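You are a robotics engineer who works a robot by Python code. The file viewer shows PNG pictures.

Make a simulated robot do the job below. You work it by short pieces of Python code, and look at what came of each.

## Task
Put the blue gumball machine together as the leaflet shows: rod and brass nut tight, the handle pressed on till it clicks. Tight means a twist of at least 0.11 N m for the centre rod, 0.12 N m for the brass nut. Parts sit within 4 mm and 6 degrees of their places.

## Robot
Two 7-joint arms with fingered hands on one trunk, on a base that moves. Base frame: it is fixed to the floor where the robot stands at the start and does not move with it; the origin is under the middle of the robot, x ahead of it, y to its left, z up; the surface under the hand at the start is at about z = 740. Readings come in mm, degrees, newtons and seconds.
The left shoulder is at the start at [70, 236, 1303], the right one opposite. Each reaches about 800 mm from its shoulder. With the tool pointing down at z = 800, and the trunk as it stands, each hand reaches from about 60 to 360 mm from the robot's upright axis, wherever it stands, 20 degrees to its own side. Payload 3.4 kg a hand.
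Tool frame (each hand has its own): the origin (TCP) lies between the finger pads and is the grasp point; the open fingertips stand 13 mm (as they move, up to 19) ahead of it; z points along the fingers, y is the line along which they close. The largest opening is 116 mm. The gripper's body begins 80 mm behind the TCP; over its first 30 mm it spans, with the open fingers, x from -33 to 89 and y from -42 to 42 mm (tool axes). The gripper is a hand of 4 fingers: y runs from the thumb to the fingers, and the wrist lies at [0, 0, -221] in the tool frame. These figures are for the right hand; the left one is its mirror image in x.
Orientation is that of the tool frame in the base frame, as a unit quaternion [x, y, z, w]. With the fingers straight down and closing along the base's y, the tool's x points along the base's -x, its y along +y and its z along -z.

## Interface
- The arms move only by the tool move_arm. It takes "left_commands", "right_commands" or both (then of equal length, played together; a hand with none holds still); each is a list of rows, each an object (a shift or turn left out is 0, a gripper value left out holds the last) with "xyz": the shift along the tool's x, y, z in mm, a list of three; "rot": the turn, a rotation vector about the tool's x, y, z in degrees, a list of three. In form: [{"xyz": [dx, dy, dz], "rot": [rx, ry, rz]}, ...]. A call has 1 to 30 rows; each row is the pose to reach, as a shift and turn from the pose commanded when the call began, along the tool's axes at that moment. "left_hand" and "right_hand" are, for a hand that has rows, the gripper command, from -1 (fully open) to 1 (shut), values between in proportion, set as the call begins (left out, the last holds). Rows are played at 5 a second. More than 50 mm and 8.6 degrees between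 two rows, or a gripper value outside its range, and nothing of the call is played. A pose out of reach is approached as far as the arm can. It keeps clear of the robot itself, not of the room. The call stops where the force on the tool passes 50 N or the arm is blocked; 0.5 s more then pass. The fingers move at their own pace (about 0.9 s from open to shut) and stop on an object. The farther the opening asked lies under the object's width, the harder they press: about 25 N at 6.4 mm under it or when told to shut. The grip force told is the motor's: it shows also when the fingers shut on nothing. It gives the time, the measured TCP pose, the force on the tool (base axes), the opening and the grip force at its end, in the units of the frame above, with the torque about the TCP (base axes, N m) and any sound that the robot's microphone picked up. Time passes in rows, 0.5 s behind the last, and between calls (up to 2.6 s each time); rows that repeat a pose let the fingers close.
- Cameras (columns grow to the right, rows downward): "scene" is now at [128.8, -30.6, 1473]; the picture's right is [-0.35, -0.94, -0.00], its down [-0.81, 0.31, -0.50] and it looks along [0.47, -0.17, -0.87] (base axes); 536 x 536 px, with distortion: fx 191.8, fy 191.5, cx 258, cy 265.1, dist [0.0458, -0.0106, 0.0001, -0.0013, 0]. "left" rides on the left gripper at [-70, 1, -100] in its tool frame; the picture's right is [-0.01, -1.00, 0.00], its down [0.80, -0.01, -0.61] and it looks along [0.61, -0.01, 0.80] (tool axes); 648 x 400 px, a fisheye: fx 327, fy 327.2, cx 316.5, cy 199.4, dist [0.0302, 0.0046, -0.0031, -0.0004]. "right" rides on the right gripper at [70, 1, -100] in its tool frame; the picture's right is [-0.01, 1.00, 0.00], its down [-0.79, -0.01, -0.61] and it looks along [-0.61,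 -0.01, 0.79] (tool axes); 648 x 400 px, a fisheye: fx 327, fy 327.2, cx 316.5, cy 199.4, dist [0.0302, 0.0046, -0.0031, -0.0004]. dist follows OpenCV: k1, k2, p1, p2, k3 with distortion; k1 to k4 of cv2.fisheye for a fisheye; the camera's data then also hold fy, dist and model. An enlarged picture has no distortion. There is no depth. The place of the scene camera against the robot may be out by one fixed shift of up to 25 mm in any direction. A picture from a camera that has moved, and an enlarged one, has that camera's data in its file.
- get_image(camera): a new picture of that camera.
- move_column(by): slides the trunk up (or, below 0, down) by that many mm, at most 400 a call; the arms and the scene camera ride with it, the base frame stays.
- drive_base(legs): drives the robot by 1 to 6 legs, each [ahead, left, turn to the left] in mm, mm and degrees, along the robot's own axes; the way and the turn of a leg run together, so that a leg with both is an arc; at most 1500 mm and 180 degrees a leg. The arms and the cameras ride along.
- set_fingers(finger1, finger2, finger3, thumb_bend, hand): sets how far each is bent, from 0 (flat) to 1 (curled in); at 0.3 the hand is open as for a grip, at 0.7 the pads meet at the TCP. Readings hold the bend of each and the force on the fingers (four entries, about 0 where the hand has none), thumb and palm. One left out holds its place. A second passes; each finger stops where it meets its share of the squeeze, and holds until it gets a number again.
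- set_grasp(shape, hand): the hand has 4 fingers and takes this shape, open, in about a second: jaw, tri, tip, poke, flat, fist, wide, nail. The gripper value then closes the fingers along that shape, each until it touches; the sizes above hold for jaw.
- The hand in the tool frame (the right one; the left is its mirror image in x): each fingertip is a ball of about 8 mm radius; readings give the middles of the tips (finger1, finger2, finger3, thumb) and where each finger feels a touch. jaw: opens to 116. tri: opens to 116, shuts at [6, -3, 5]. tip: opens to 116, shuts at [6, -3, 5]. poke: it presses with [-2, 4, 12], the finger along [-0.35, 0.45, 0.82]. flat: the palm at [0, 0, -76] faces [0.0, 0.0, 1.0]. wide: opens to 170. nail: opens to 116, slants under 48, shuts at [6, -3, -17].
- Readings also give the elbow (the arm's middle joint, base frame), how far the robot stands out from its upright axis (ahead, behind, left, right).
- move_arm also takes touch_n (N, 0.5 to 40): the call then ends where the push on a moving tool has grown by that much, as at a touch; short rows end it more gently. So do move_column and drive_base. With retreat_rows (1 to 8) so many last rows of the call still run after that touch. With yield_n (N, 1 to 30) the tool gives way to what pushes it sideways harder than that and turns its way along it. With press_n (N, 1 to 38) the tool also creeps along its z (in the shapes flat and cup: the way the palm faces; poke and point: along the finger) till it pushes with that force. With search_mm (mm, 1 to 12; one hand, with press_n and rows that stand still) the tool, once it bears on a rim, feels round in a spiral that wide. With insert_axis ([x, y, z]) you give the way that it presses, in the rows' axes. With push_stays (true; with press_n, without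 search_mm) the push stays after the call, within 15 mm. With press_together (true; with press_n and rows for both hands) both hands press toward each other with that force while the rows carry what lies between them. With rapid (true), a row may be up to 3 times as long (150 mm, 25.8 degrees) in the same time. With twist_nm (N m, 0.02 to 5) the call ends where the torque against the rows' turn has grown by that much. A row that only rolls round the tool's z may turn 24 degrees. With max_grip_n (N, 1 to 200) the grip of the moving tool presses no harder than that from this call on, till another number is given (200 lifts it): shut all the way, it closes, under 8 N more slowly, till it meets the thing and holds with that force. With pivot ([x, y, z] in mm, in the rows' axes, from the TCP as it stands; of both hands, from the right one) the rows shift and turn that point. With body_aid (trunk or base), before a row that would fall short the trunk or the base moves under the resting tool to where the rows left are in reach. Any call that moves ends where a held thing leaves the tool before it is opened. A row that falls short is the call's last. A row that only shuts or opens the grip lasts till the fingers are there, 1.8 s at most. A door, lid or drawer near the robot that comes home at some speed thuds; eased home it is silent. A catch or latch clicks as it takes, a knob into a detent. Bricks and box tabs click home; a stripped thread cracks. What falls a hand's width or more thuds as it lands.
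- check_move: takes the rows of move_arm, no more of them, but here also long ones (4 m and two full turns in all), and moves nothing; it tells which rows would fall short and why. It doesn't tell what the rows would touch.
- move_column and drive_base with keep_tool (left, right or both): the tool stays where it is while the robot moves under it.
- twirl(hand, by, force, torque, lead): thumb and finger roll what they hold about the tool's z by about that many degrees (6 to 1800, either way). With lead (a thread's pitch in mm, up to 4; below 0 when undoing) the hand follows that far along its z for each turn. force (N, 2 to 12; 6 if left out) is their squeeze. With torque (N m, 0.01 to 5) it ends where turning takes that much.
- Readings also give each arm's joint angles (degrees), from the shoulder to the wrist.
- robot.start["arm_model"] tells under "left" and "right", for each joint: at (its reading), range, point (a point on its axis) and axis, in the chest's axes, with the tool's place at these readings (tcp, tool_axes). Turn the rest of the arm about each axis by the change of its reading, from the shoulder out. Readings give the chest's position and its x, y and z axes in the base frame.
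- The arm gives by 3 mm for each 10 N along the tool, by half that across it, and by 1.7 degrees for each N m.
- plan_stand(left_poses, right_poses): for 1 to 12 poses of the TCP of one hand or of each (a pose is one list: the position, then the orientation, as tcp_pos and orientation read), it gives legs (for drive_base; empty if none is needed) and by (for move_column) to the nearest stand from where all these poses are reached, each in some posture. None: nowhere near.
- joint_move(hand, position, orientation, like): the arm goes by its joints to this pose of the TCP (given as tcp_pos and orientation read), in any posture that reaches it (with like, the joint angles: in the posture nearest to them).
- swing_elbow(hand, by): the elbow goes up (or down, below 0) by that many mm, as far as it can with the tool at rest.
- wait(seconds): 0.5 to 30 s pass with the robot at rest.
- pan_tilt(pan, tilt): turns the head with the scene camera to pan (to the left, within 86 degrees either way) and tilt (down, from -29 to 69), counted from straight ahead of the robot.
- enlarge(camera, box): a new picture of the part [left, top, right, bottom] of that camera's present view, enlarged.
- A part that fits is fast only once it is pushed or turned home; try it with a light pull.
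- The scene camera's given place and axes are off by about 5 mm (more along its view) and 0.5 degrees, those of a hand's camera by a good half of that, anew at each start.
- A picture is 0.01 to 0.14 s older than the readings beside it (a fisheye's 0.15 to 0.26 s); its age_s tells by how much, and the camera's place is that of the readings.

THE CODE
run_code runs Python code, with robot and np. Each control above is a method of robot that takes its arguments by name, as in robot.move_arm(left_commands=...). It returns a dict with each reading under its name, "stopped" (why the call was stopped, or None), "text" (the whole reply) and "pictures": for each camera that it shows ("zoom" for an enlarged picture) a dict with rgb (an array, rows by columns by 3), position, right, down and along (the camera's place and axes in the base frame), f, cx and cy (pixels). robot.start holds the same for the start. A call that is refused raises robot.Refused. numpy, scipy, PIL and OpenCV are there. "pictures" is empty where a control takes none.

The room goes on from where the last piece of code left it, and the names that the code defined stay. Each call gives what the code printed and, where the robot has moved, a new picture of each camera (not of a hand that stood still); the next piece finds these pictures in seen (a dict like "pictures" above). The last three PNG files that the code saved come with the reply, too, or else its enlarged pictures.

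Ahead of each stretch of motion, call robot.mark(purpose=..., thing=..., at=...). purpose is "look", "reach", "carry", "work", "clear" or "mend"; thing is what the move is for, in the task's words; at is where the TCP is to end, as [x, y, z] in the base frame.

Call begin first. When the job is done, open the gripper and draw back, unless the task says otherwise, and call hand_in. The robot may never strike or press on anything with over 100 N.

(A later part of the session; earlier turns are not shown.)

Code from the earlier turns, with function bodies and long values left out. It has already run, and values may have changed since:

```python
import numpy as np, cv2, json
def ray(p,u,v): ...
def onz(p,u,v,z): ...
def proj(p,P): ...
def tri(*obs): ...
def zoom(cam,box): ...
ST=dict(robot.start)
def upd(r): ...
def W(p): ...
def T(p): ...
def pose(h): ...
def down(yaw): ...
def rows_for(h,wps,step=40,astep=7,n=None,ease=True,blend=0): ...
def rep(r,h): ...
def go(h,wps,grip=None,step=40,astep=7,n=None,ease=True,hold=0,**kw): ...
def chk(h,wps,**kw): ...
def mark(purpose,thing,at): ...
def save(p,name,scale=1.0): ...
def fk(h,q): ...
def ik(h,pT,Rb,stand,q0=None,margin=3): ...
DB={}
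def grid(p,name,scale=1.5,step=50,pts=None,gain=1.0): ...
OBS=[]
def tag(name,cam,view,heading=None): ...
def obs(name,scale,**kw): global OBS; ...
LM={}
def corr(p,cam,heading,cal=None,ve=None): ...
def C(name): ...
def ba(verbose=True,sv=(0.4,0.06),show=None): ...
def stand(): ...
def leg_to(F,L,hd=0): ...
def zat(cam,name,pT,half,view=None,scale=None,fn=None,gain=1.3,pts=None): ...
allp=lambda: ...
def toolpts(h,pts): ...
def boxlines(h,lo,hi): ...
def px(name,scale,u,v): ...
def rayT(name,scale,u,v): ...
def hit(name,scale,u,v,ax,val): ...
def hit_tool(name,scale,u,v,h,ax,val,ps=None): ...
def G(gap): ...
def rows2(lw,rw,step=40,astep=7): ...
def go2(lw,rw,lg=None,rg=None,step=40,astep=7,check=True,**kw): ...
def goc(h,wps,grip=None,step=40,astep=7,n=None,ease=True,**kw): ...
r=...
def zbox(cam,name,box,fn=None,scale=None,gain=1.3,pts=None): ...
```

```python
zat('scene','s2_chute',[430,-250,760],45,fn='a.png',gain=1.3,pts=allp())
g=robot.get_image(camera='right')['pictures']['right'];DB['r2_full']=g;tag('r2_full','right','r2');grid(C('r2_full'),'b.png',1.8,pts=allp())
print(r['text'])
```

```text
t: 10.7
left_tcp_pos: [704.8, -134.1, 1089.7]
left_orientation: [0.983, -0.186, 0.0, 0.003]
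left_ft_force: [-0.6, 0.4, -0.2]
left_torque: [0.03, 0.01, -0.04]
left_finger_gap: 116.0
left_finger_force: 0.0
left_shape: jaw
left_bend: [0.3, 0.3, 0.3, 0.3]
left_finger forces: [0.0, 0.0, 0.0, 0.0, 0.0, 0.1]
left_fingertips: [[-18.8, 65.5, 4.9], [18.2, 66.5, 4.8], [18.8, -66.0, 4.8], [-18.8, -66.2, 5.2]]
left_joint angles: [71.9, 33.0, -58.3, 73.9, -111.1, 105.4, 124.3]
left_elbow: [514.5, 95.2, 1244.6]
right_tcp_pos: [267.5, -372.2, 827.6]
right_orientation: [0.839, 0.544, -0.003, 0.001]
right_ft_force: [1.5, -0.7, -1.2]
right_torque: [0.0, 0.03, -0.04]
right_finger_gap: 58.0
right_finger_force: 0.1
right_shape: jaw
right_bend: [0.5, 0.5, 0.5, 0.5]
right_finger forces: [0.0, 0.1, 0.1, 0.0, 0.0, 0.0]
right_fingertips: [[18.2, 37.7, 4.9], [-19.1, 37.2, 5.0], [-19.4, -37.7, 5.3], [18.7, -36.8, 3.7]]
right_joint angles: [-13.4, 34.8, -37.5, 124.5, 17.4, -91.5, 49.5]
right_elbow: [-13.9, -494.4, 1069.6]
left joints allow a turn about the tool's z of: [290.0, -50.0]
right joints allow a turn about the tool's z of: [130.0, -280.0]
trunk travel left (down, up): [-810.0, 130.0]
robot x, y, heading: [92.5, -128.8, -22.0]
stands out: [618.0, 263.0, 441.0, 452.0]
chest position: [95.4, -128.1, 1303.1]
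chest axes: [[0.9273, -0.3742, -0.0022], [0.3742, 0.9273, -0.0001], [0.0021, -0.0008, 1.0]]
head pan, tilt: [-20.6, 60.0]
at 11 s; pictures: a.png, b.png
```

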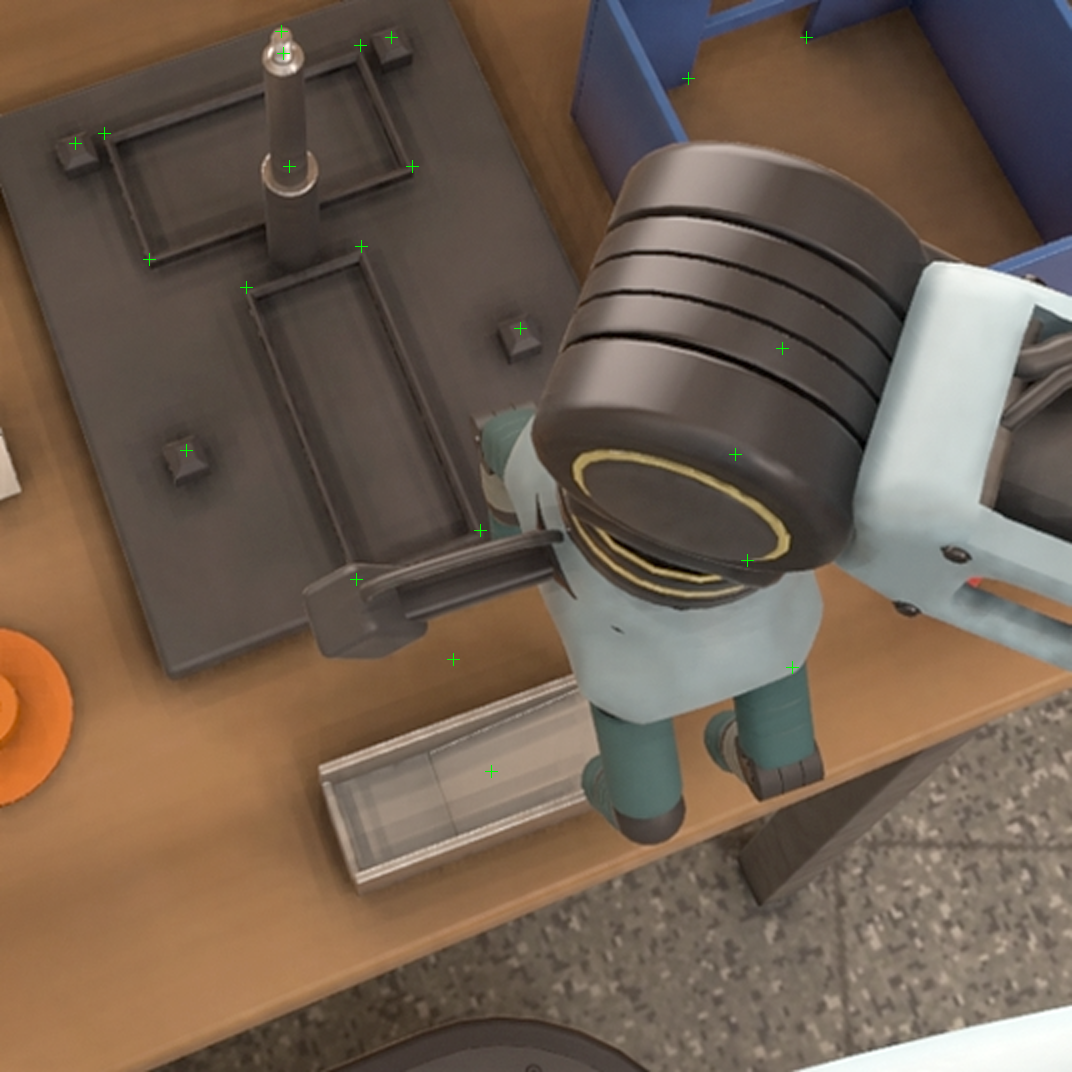

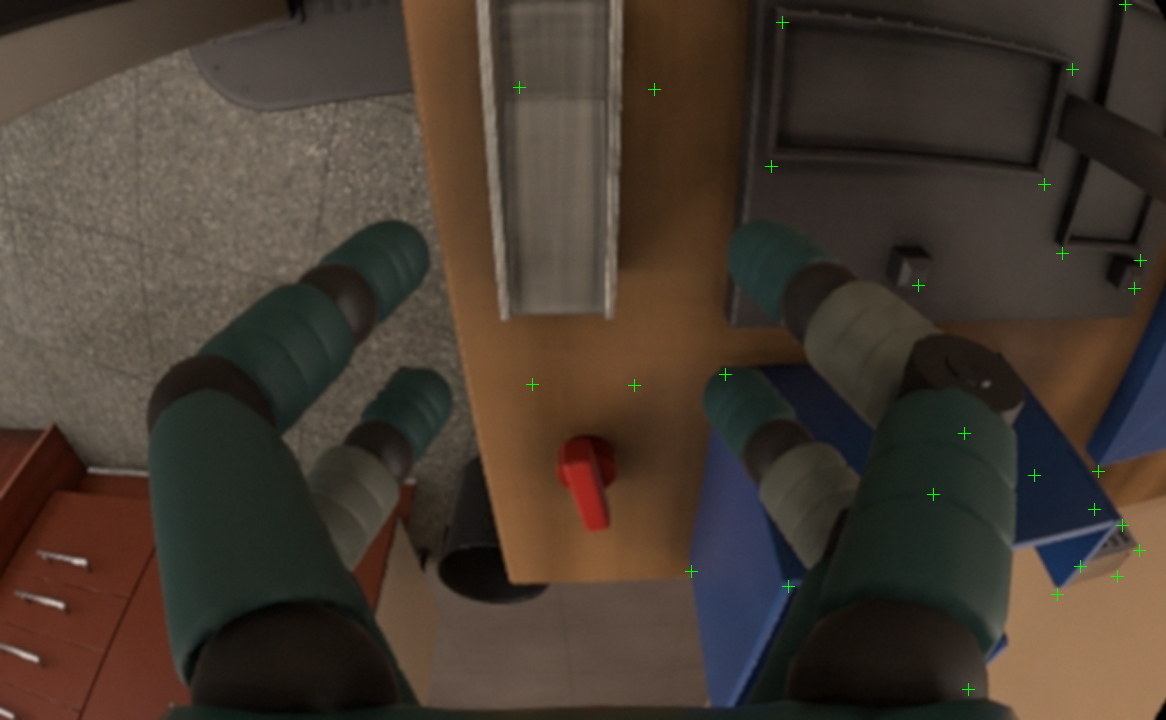

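```python
obs('r2_base',1.6,A_nl=(92,350),A_nr=(52,603),A_fl=(729,313),A_fr=(581,574),B_nl=(1012,77),B_nr=(608,696),B_fr=(850,685),p_nr=(276,761),p_fr=(810,740))
obs('l2_gear',1.6,gear_top=(845,721),lid_hole=(488,684),lid_fr=(482,826),lid_fl=(751,810),lid_nr=(231,508),m_fl=(113,620),nut_top=(105,308),B_nr=(341,118),shaft=(160,528))
obs('s2_chute',2,A_fl=(246,292),A_fr=(361,252),B_nl=(150,266),B_nr=(413,173),B_fl=(105,138),B_fr=(361,50),p_nl=(186,455),p_nr=(520,333),p_fl=(75,148),p_fr=(391,42),tip=(282,35),ring1=(290,171))
zbox('right','r2_chute2',[240,0,380,140],'a.png',gain=1.3)
ba()
print('chute', [hit('r2_chute',1.6,*uv,2,767) for uv in[(333,421),(609,418)]],[hit('s2_chute',2,*uv,2,767) for uv in[(318,767),(358,884)]])
print('tips',[hit_tool('r2_chute',1.6,*uv,'right',2,5) for uv in[(152,265),(897,262),(213,615),(831,617)]])
```

```text
rms 0.77 {'right': array([-0.56, -2.19,  1.49,  0.11,  0.27, -0.37]), 'left': array([-0.68,  0.55, -2.21, -0.1 ,  0.1 ,  0.23]), 'scene': array([ 0.23, -0.24, -2.17, -0.48,  0.  , -0.27, -4.36, -0.98, 13.62])}
out [('l0_chute', 'p_nl', array([2.69, 4.57])), ('l0_chute', 'p_nr', array([3.24, 1.34])), ('l0_chute', 'c_fr', array([1.6 , 2.21])), ('r0_base', 'p_fr', array([ 0.38, -3.37])), ('r0_far', 'lid_nl', array([-2.82,  2.16])), ('r1_chute', 'A_nr', array([-0.2 ,  4.08])), ('r1_far', 'lid_nl', array([ 0.37, -3.36])), ('r2_base', 'p_nr', array([3.56, 1.18])), ('r2_base', 'p_fr', array([ 2.62, -0.1 ]))]
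  A_nl [ 441.3 -188.6  760. ]
  A_nr [ 442.  -232.   758.5]
  A_fl [ 548.1 -189.1  760.1]
  A_fr [ 548.1 -231.5  759.7]
  B_nl [ 569.2 -162.   760.8]
  B_nr [ 570.9 -259.5  758.4]
  B_fl [ 621.  -162.4  759.7]
  B_fr [ 621.5 -259.1  759.9]
  p_nl [ 499.4 -151.6  764.7]
  p_fl [ 618.3 -151.3  765. ]
  p_fr [ 618.4 -270.3  763.6]
  tip [ 557.9 -210.   911.4]
  ring1 [ 558.5 -210.5  819.3]
  ring2 [ 558.4 -210.3  897.1]
  h_nl_bot [ 439.8 -325.1  740.9]
  h_fl_top [ 578.6 -324.8  840.4]
  p_nr [ 499.2 -269.7  764.5]
  c_nr [ 365.  -304.3  767.4]
  c_fr [ 400.1 -305.7  768.5]
  c_nl [ 369.8 -204.9  767.2]
  c_fl [ 404.9 -207.   767.9]
  h_nl_top [ 440.3 -324.7  839.4]
  gear_top [ 782.2 -171.2  762.2]
  lid_nl [ 681.6 -253.8  754.3]
  orange_top [448.2 -64.8 754.1]
  h_fr_top [ 578.  -464.7  840.9]
  h_nr_bot [ 437.9 -463.8  745.3]
  lid_nr [ 691.  -403.6  755.3]
  lid_fr [ 840.9 -394.8  755.8]
  lid_hole [ 761.2 -324.3  772. ]
  m_fl [ 727.6 -438.4  797.2]
  m_fr [ 727.9 -466.5  797.6]
  m_nr [ 670.8 -468.   796.9]
  m_nl [ 671.2 -439.7  795.9]
  nut_top [ 623.8 -391.1  759.1]
  shaft [ 697.6 -428.5  765.6]
  h_sl_bot [ 574.7 -370.7  741.3]
  h_sr_bot [ 575. -419.  741.]
  lid_fl [ 831.1 -244.8  756.3]
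chute [array([ 359.44, -281.07,  767.  ]), array([ 395.41, -282.4 ,  767.  ])] [array([ 391.48, -156.8 ,  767.  ]), array([ 355.76, -156.07,  767.  ])]
tips [array([ 18.94, -28.49,   5.  ]), array([19.06, 29.49,  5.  ]), array([-17.12, -28.19,   5.  ]), array([-17.51,  29.35,   5.  ])]
at 11 s; pictures: a.png
```

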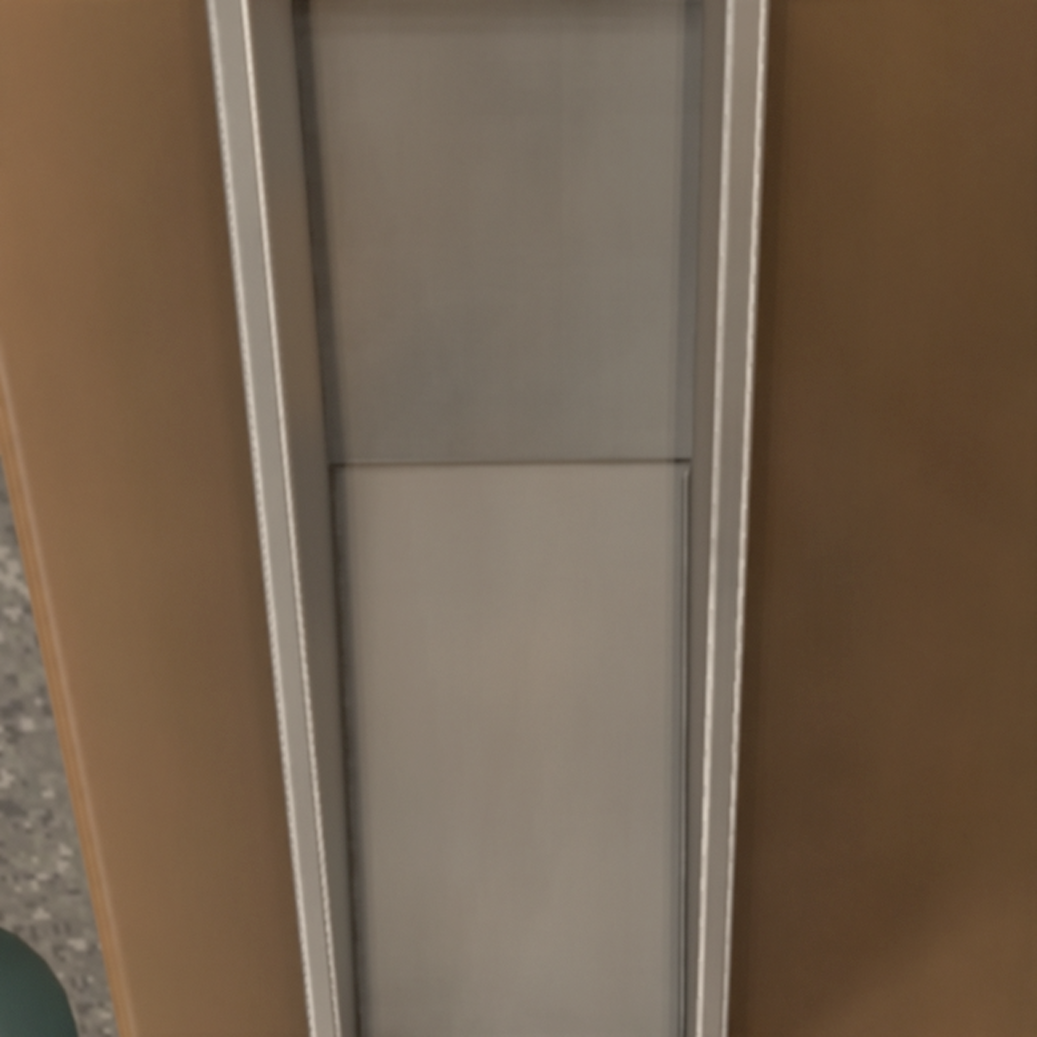

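```python
g=robot.get_image(camera='right');print(g['text'],g['pictures']['right']['age_s'])
r=upd(robot.wait(seconds=0.6));rep(r,'right');rep(r,'left')
zat('scene','s3_chute',[430,-200,760],45,fn='a.png',gain=1.3,pts=allp())
zbox('right','r3_base',[410,0,630,220],'b.png',gain=1.5,pts=[[LM[k]] for k in LM if k[:2] in('A_','B_','p_')])
zbox('right','r3_chute',[200,0,420,220],'c.png',gain=1.3)
```

```text
taken 0.178
[right] t=11.5 stop=None T=[ 384.43 -249.61  827.5 ] yaw=-92.8 zax=[-0.002, -0.006, -1.0] F=[-0.57  0.1  -1.  ] tq=[0. 0. 0.] gap=58.0 gf=0.2 ff=[0.1, 0.0, 0.0, 0.0, 0.0, 0.0] q=[-13.4, 34.9, -37.5, 124.6, 17.3, -91.4, 49.5]
[left] t=11.5 stop=None T=[ 705.4   130.99 1089.7 ] yaw=179.9 zax=[0.003, -0.006, -1.0] F=[-0.8   0.12 -0.2 ] tq=[-0.03 -0.01  0.02] gap=116.0 gf=0.1 ff=[0.1, 0.0, 0.1, 0.0, 0.1, 0.0] q=[71.8, 33.1, -58.3, 74.0, -111.1, 105.3, 124.3]
at 12 s; pictures: scene, a.png, b.png, c.png
```

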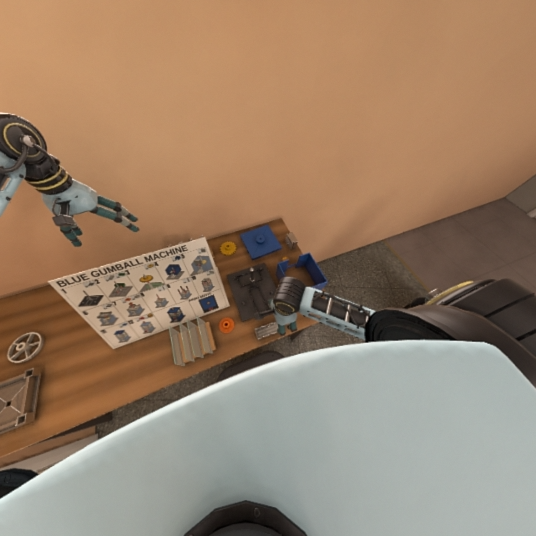

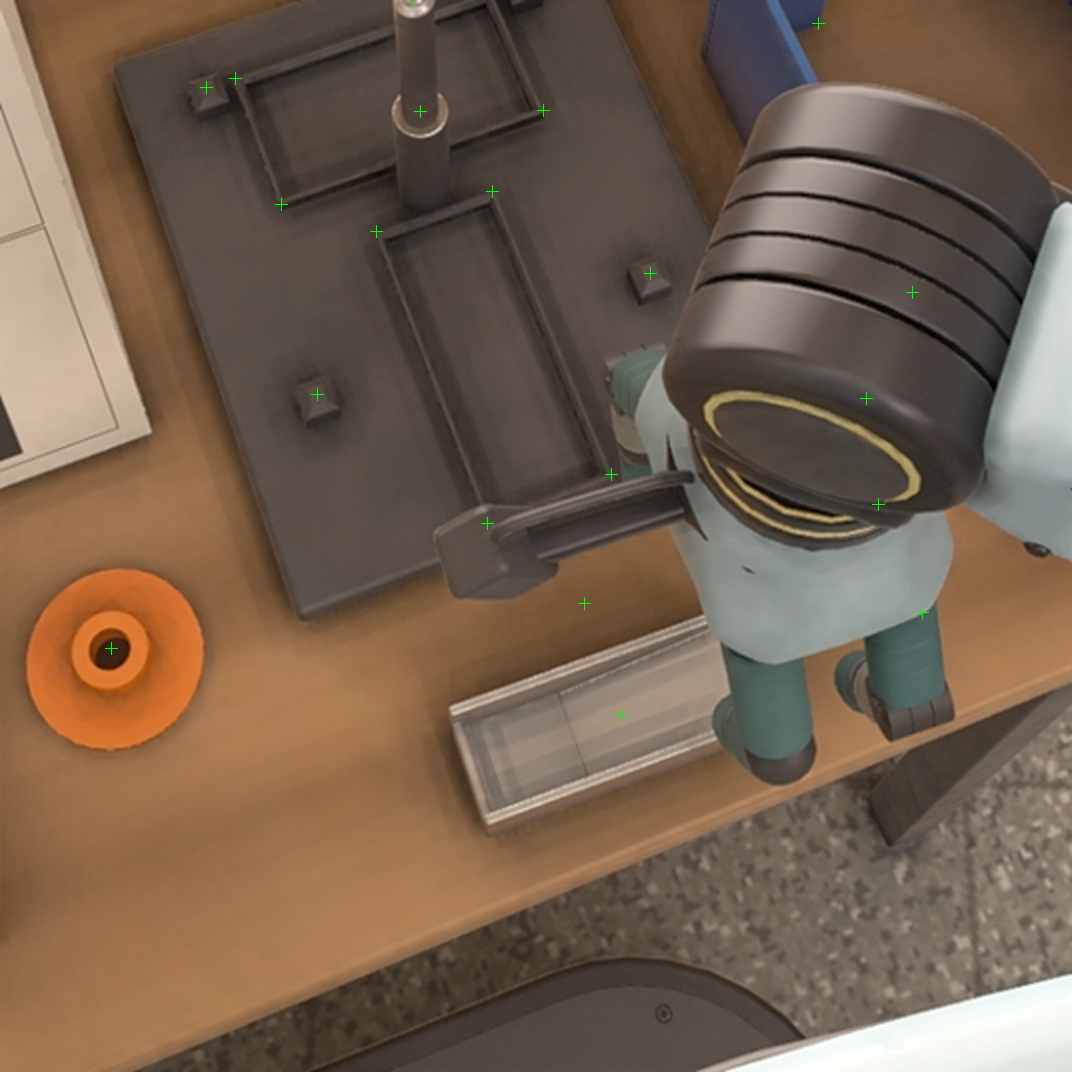

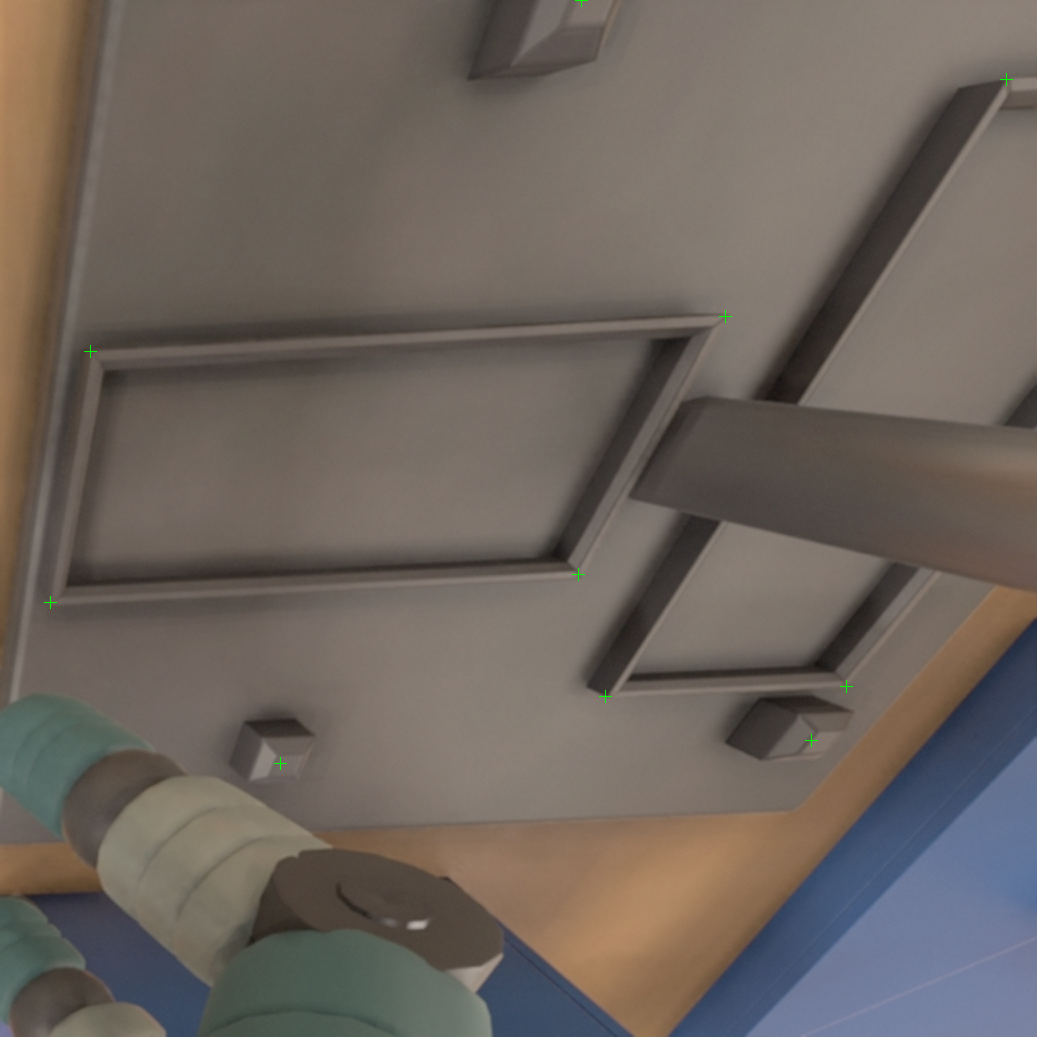

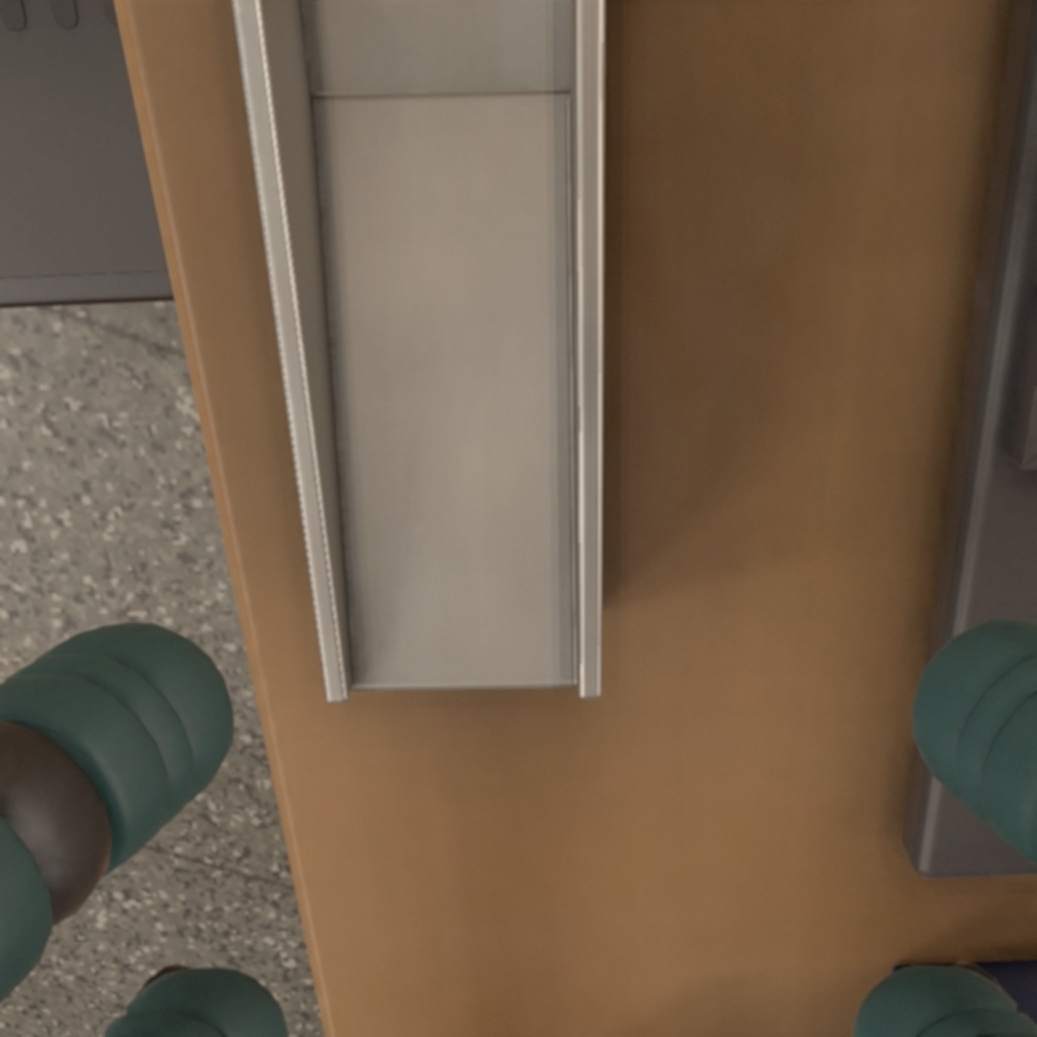

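```python
obs('r3_base',1.6,A_nl=(91,350),A_nr=(51,603),A_fl=(726,313),A_fr=(579,574),B_nl=(1008,78),B_nr=(606,696),B_fr=(848,685),p_nr=(275,761),p_fr=(808,740))
OBS=[o for o in OBS if o[0] not in('r2_base','s2_chute')]
obs('s3_chute',2,A_fl=(377,236),A_fr=(492,196),B_nl=(281,210),B_nr=(544,116),B_fl=(236,83),p_nl=(317,399),p_nr=(650,277),p_fl=(206,92),ring1=(421,115),orange_top=(110,651))
ba(show=['A_','tip','ring'])
hi=[hit('r3_chute',1.6,*uv,2,767.5) for uv in[(327,701),(600,696)]];lo=[hit('s3_chute',2,*uv,2,767.5) for uv in[(488,824),(449,708)]]
print(hi,lo,[hit('r3_chute',1.6,*uv,2,767.5) for uv in[(233,0),(606,0)]])
```

```text
rms 0.77 {'right': array([-0.51, -2.18,  1.53,  0.12,  0.26, -0.38]), 'left': array([-0.65,  0.66, -2.13, -0.09,  0.09,  0.24]), 'scene': array([ 0.25, -0.25, -2.16, -0.47, -0.  , -0.27, -4.31, -1.11, 13.72])}
out [('l0_chute', 'p_nl', array([2.66, 4.53])), ('l0_chute', 'p_nr', array([3.25, 1.36])), ('l0_chute', 'c_fr', array([1.6 , 2.24])), ('r0_base', 'p_fr', array([ 0.4 , -3.42])), ('r0_far', 'lid_nl', array([-2.81,  2.17])), ('r1_chute', 'A_nr', array([-0.2 ,  4.09])), ('r1_far', 'lid_nl', array([ 0.37, -3.34])), ('r3_base', 'p_nr', array([3.4 , 1.02])), ('r3_base', 'p_fr', array([ 2.39, -0.01]))]
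  A_nl [ 441.3 -188.7  760. ]
  A_nr [ 442.  -232.   758.5]
  A_fl [ 548.1 -189.1  760. ]
  A_fr [ 548.1 -231.5  759.7]
  tip [ 557.8 -210.   911.4]
  ring1 [ 558.5 -210.5  819.3]
  ring2 [ 558.3 -210.3  897.1]
[array([ 353.43, -255.47,  767.5 ]), array([ 389.09, -256.53,  767.5 ])] [array([ 356.68, -156.27,  767.5 ]), array([ 392.06, -157.17,  767.5 ])] [array([ 355.85, -181.22,  767.5 ]), array([ 391.71, -183.02,  767.5 ])]
at 12 s; pictures: none, as the robot has not moved
```

```python
def grip(h,gap=0,n=None,rows=1,**kw):
    a={h+'_commands':[{'xyz':[0,0,0]}]*rows,h+'_hand':G(gap)}
    if n: a['max_grip_n']=n
    r=upd(robot.move_arm(**a,**kw));rep(r,h);print('   tips',r[h+'_fingertips']);return r
g=[373.1,-198.4,764.5]
mark('reach','chute',W(g))
goc('right',[(W([373.1,-203,795]),down(-91.9)),(W(g),down(-91.9))],step=25)
print(T(pose('right')[0]))
```

```text
[right] t=13.1 stop=None T=[ 372.49 -196.41  764.3 ] yaw=-92.3 zax=[-0.0, 0.003, -1.0] F=[0.43 0.81 0.  ] tq=[-0.01 -0.    0.03] gap=58.0 gf=0.1 ff=[0.0, 0.1, 0.0, 0.0, 0.0, 0.0] q=[-11.0, 25.1, -45.8, 109.5, 8.9, -83.5, 50.9]
    right joints allow a turn about the tool's z of: [110.0, -290.0]
[ 372.49 -196.41  764.3 ]
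at 13 s; pictures: scene, right
```

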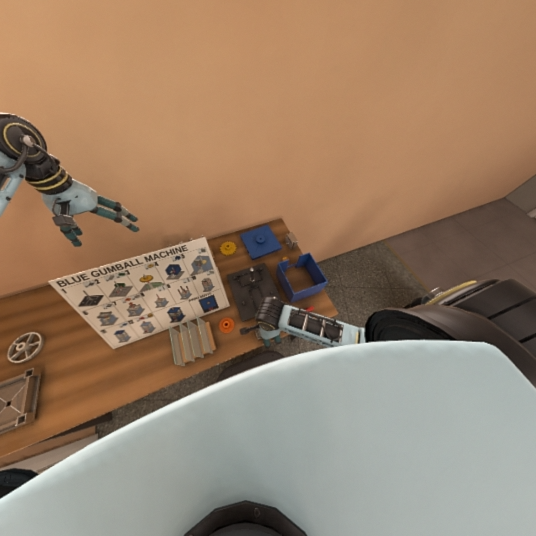

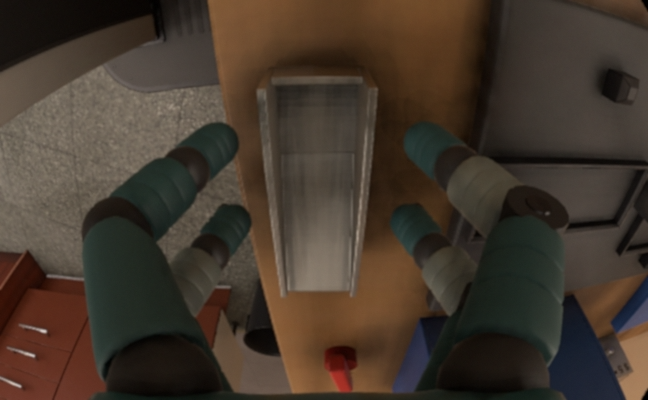

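```python
grip('right',0,n=15)
zbox('right','r4_chute',[200,60,440,300],'a.png',gain=1.2);PS4=pose('right')
mark('carry','chute',W([485,-210.3,777]))
p=T(pose('right')[0])
goc('right',[(W(p+[3,0,32]),down(-88)),(W([440,-208,805]),down(-25)),(W([485,-210.3,792]),down(-0.2))],step=35,astep=7.5)
zbox('right','r5_chute',[190,50,450,310],'b.png',gain=1.4,pts=[[LM[k]] for k in LM if k[:2] in('A_','B_','p_')]);PS5=pose('right')
```

```text
[right] t=15.4 stop=None T=[ 372.28 -196.7   764.1 ] yaw=-92.3 zax=[0.001, 0.004, -1.0] F=[ 0.94 -0.49 -0.2 ] tq=[ 0.03 -0.01 -0.05] gap=32.1 gf=15.1 ff=[13.3, 13.2, 13.2, 0.1, 13.4, 0.0] q=[-11.0, 25.2, -45.8, 109.5, 9.0, -83.3, 50.9]
    right joints allow a turn about the tool's z of: [110.0, -290.0]
   tips [[19.2, 23.1, 4.1], [-18.7, 22.7, 3.6], [-19.1, -23.5, 5.2], [19.1, -22.9, 4.3]]
[right] t=18.8 stop=None T=[ 486.7  -209.09  793.1 ] yaw=-0.4 zax=[-0.002, -0.0, -1.0] F=[ 0.09 -0.5  -2.1 ] tq=[ 0.01  0.01 -0.01] gap=32.1 gf=15.2 ff=[13.2, 13.2, 13.1, 0.0, 13.3, 0.0] q=[21.1, 31.8, -61.4, 99.1, 33.7, -82.4, -34.4]
    right joints allow a turn about the tool's z of: [210.0, -160.0]
at 19 s; pictures: scene, right, a.png, b.png
```

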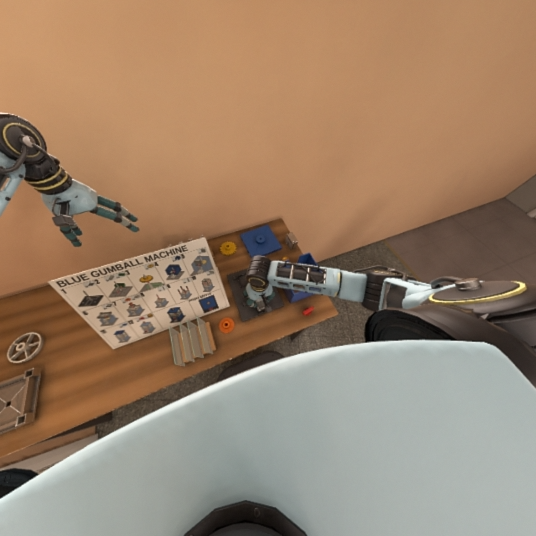

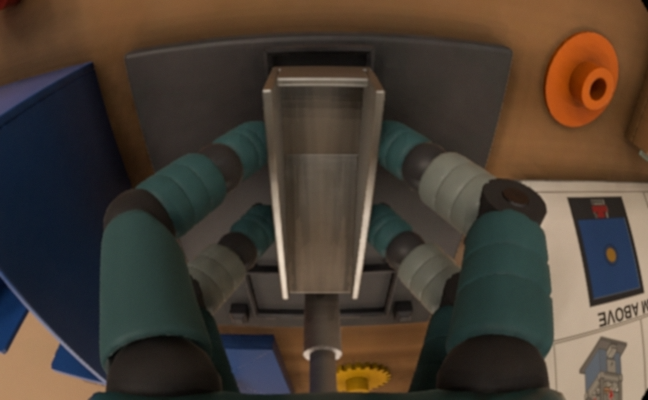

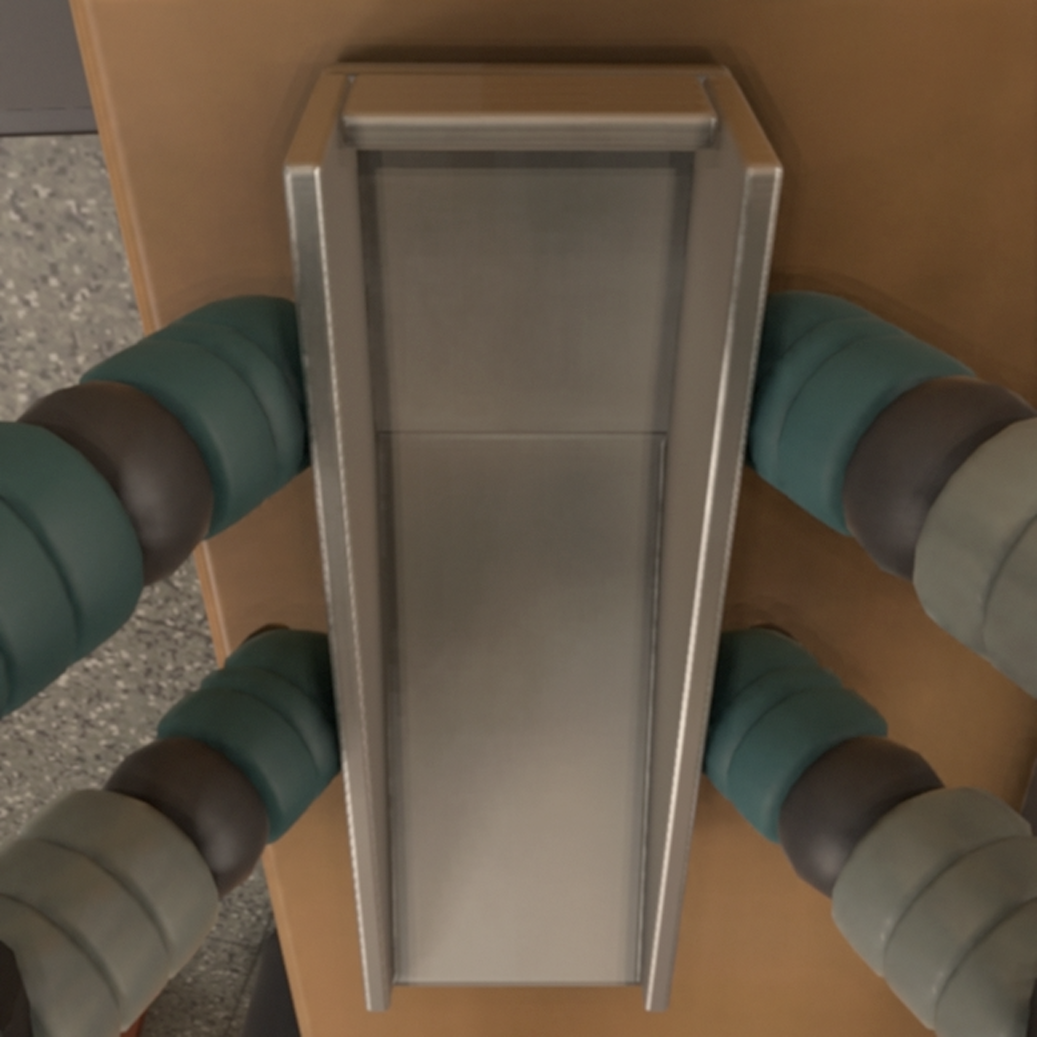

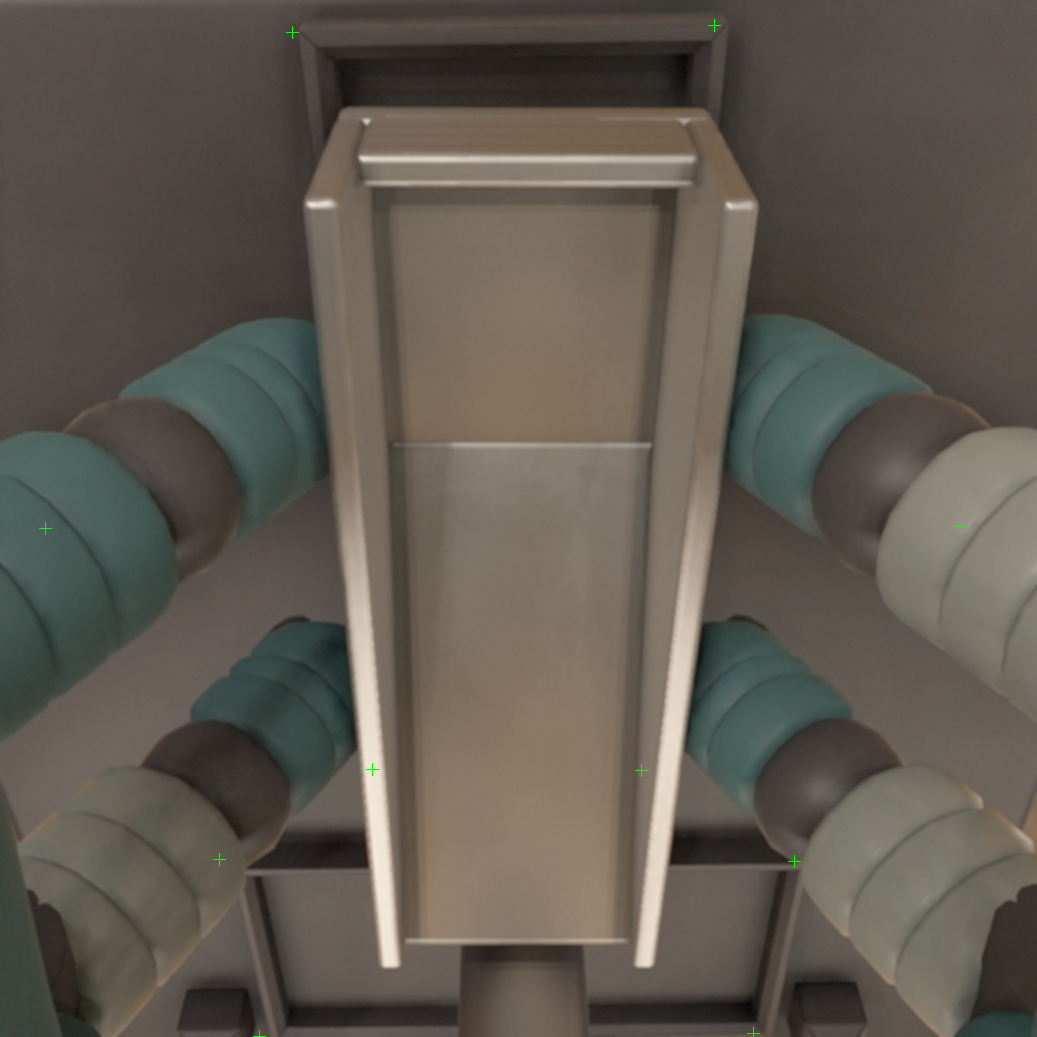

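```python
zbox('right','r5_far',[220,250,420,400],'a.png',gain=1.5,pts=allp())
ct=[hit_tool('r5_chute',1.6,*uv,'right',2,-3.4) for uv in[(306,203),(757,204),(381,967),(655,967)]];print(ct, np.mean(ct,0))
print([hit_tool('r5_chute',1.6,*uv,'right',2,24) for uv in[(338,108),(710,108)]])
print('rim',[hit('r5_chute',1.6,*uv,2,759.5) for uv in[(302,22),(728,15)]],[hit('r5_chute',1.6,*uv,0,558.3) for uv in[(460,990),(588,990)]])
print('chute now',toolpts('right',ct))
```

```text
[array([ 39.41, -17.11,  -3.4 ]), array([39.36, 18.93, -3.4 ]), array([-61.31, -17.47,  -3.4 ]), array([-61.25,  18.84,  -3.4 ])] [-10.95   0.8   -3.4 ]
[array([ 39.74, -17.65,  24.  ]), array([39.77, 19.02, 24.  ])]
rim [array([ 440.85, -230.73,  759.5 ]), array([ 440.45, -187.29,  759.5 ])] [array([ 558.3 , -216.89,  792.8 ]), array([ 558.3 , -198.93,  792.85])]
chute now [array([ 447.19, -225.94,  796.58]), array([ 447.47, -189.9 ,  796.57]), array([ 547.9 , -226.96,  796.39]), array([ 548.08, -190.65,  796.37])]
at 19 s; pictures: a.png
```

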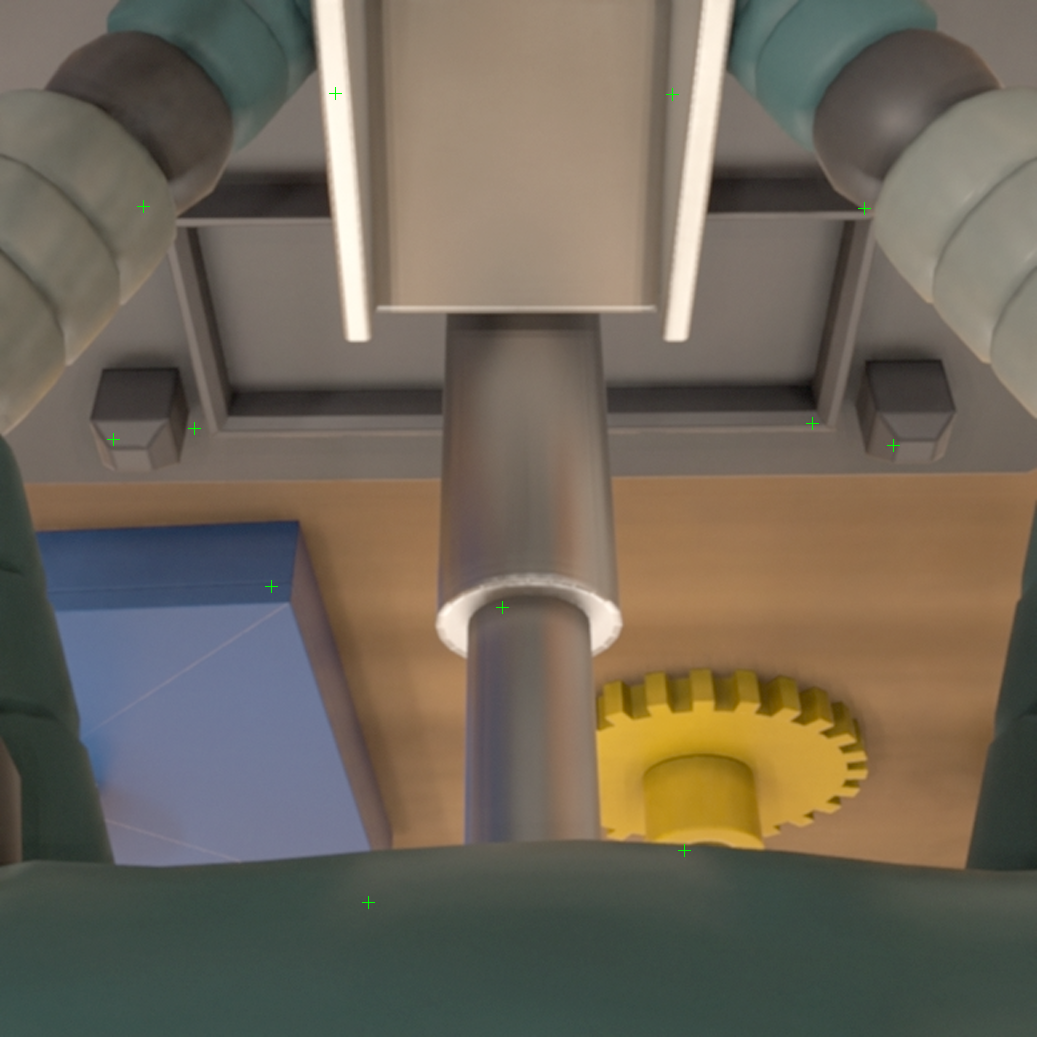

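```python
r=upd(robot.wait(seconds=0.5));rep(r,'right')
zbox('right','r6_far',[220,250,420,400],'a.png',gain=1.5,pts=allp())
zbox('right','r6_chute',[190,20,450,280],'b.png',gain=1.4,pts=[[LM[k]] for k in LM if k[:2] in('A_','B_','p_')])
zbox('right','r6_orange',[500,0,648,148],'c.png',gain=1.2,pts=allp())
```

```text
[right] t=19.3 stop=None T=[ 486.86 -209.24  793.1 ] yaw=-0.4 zax=[0.0, 0.0, -1.0] F=[ 0.04  0.45 -0.4 ] tq=[0.   0.02 0.  ] gap=32.1 gf=15.3 ff=[13.2, 13.2, 13.1, 0.0, 13.3, 0.0] q=[21.1, 31.8, -61.4, 99.1, 33.7, -82.4, -34.4]
at 19 s; pictures: scene, a.png, b.png, c.png
```

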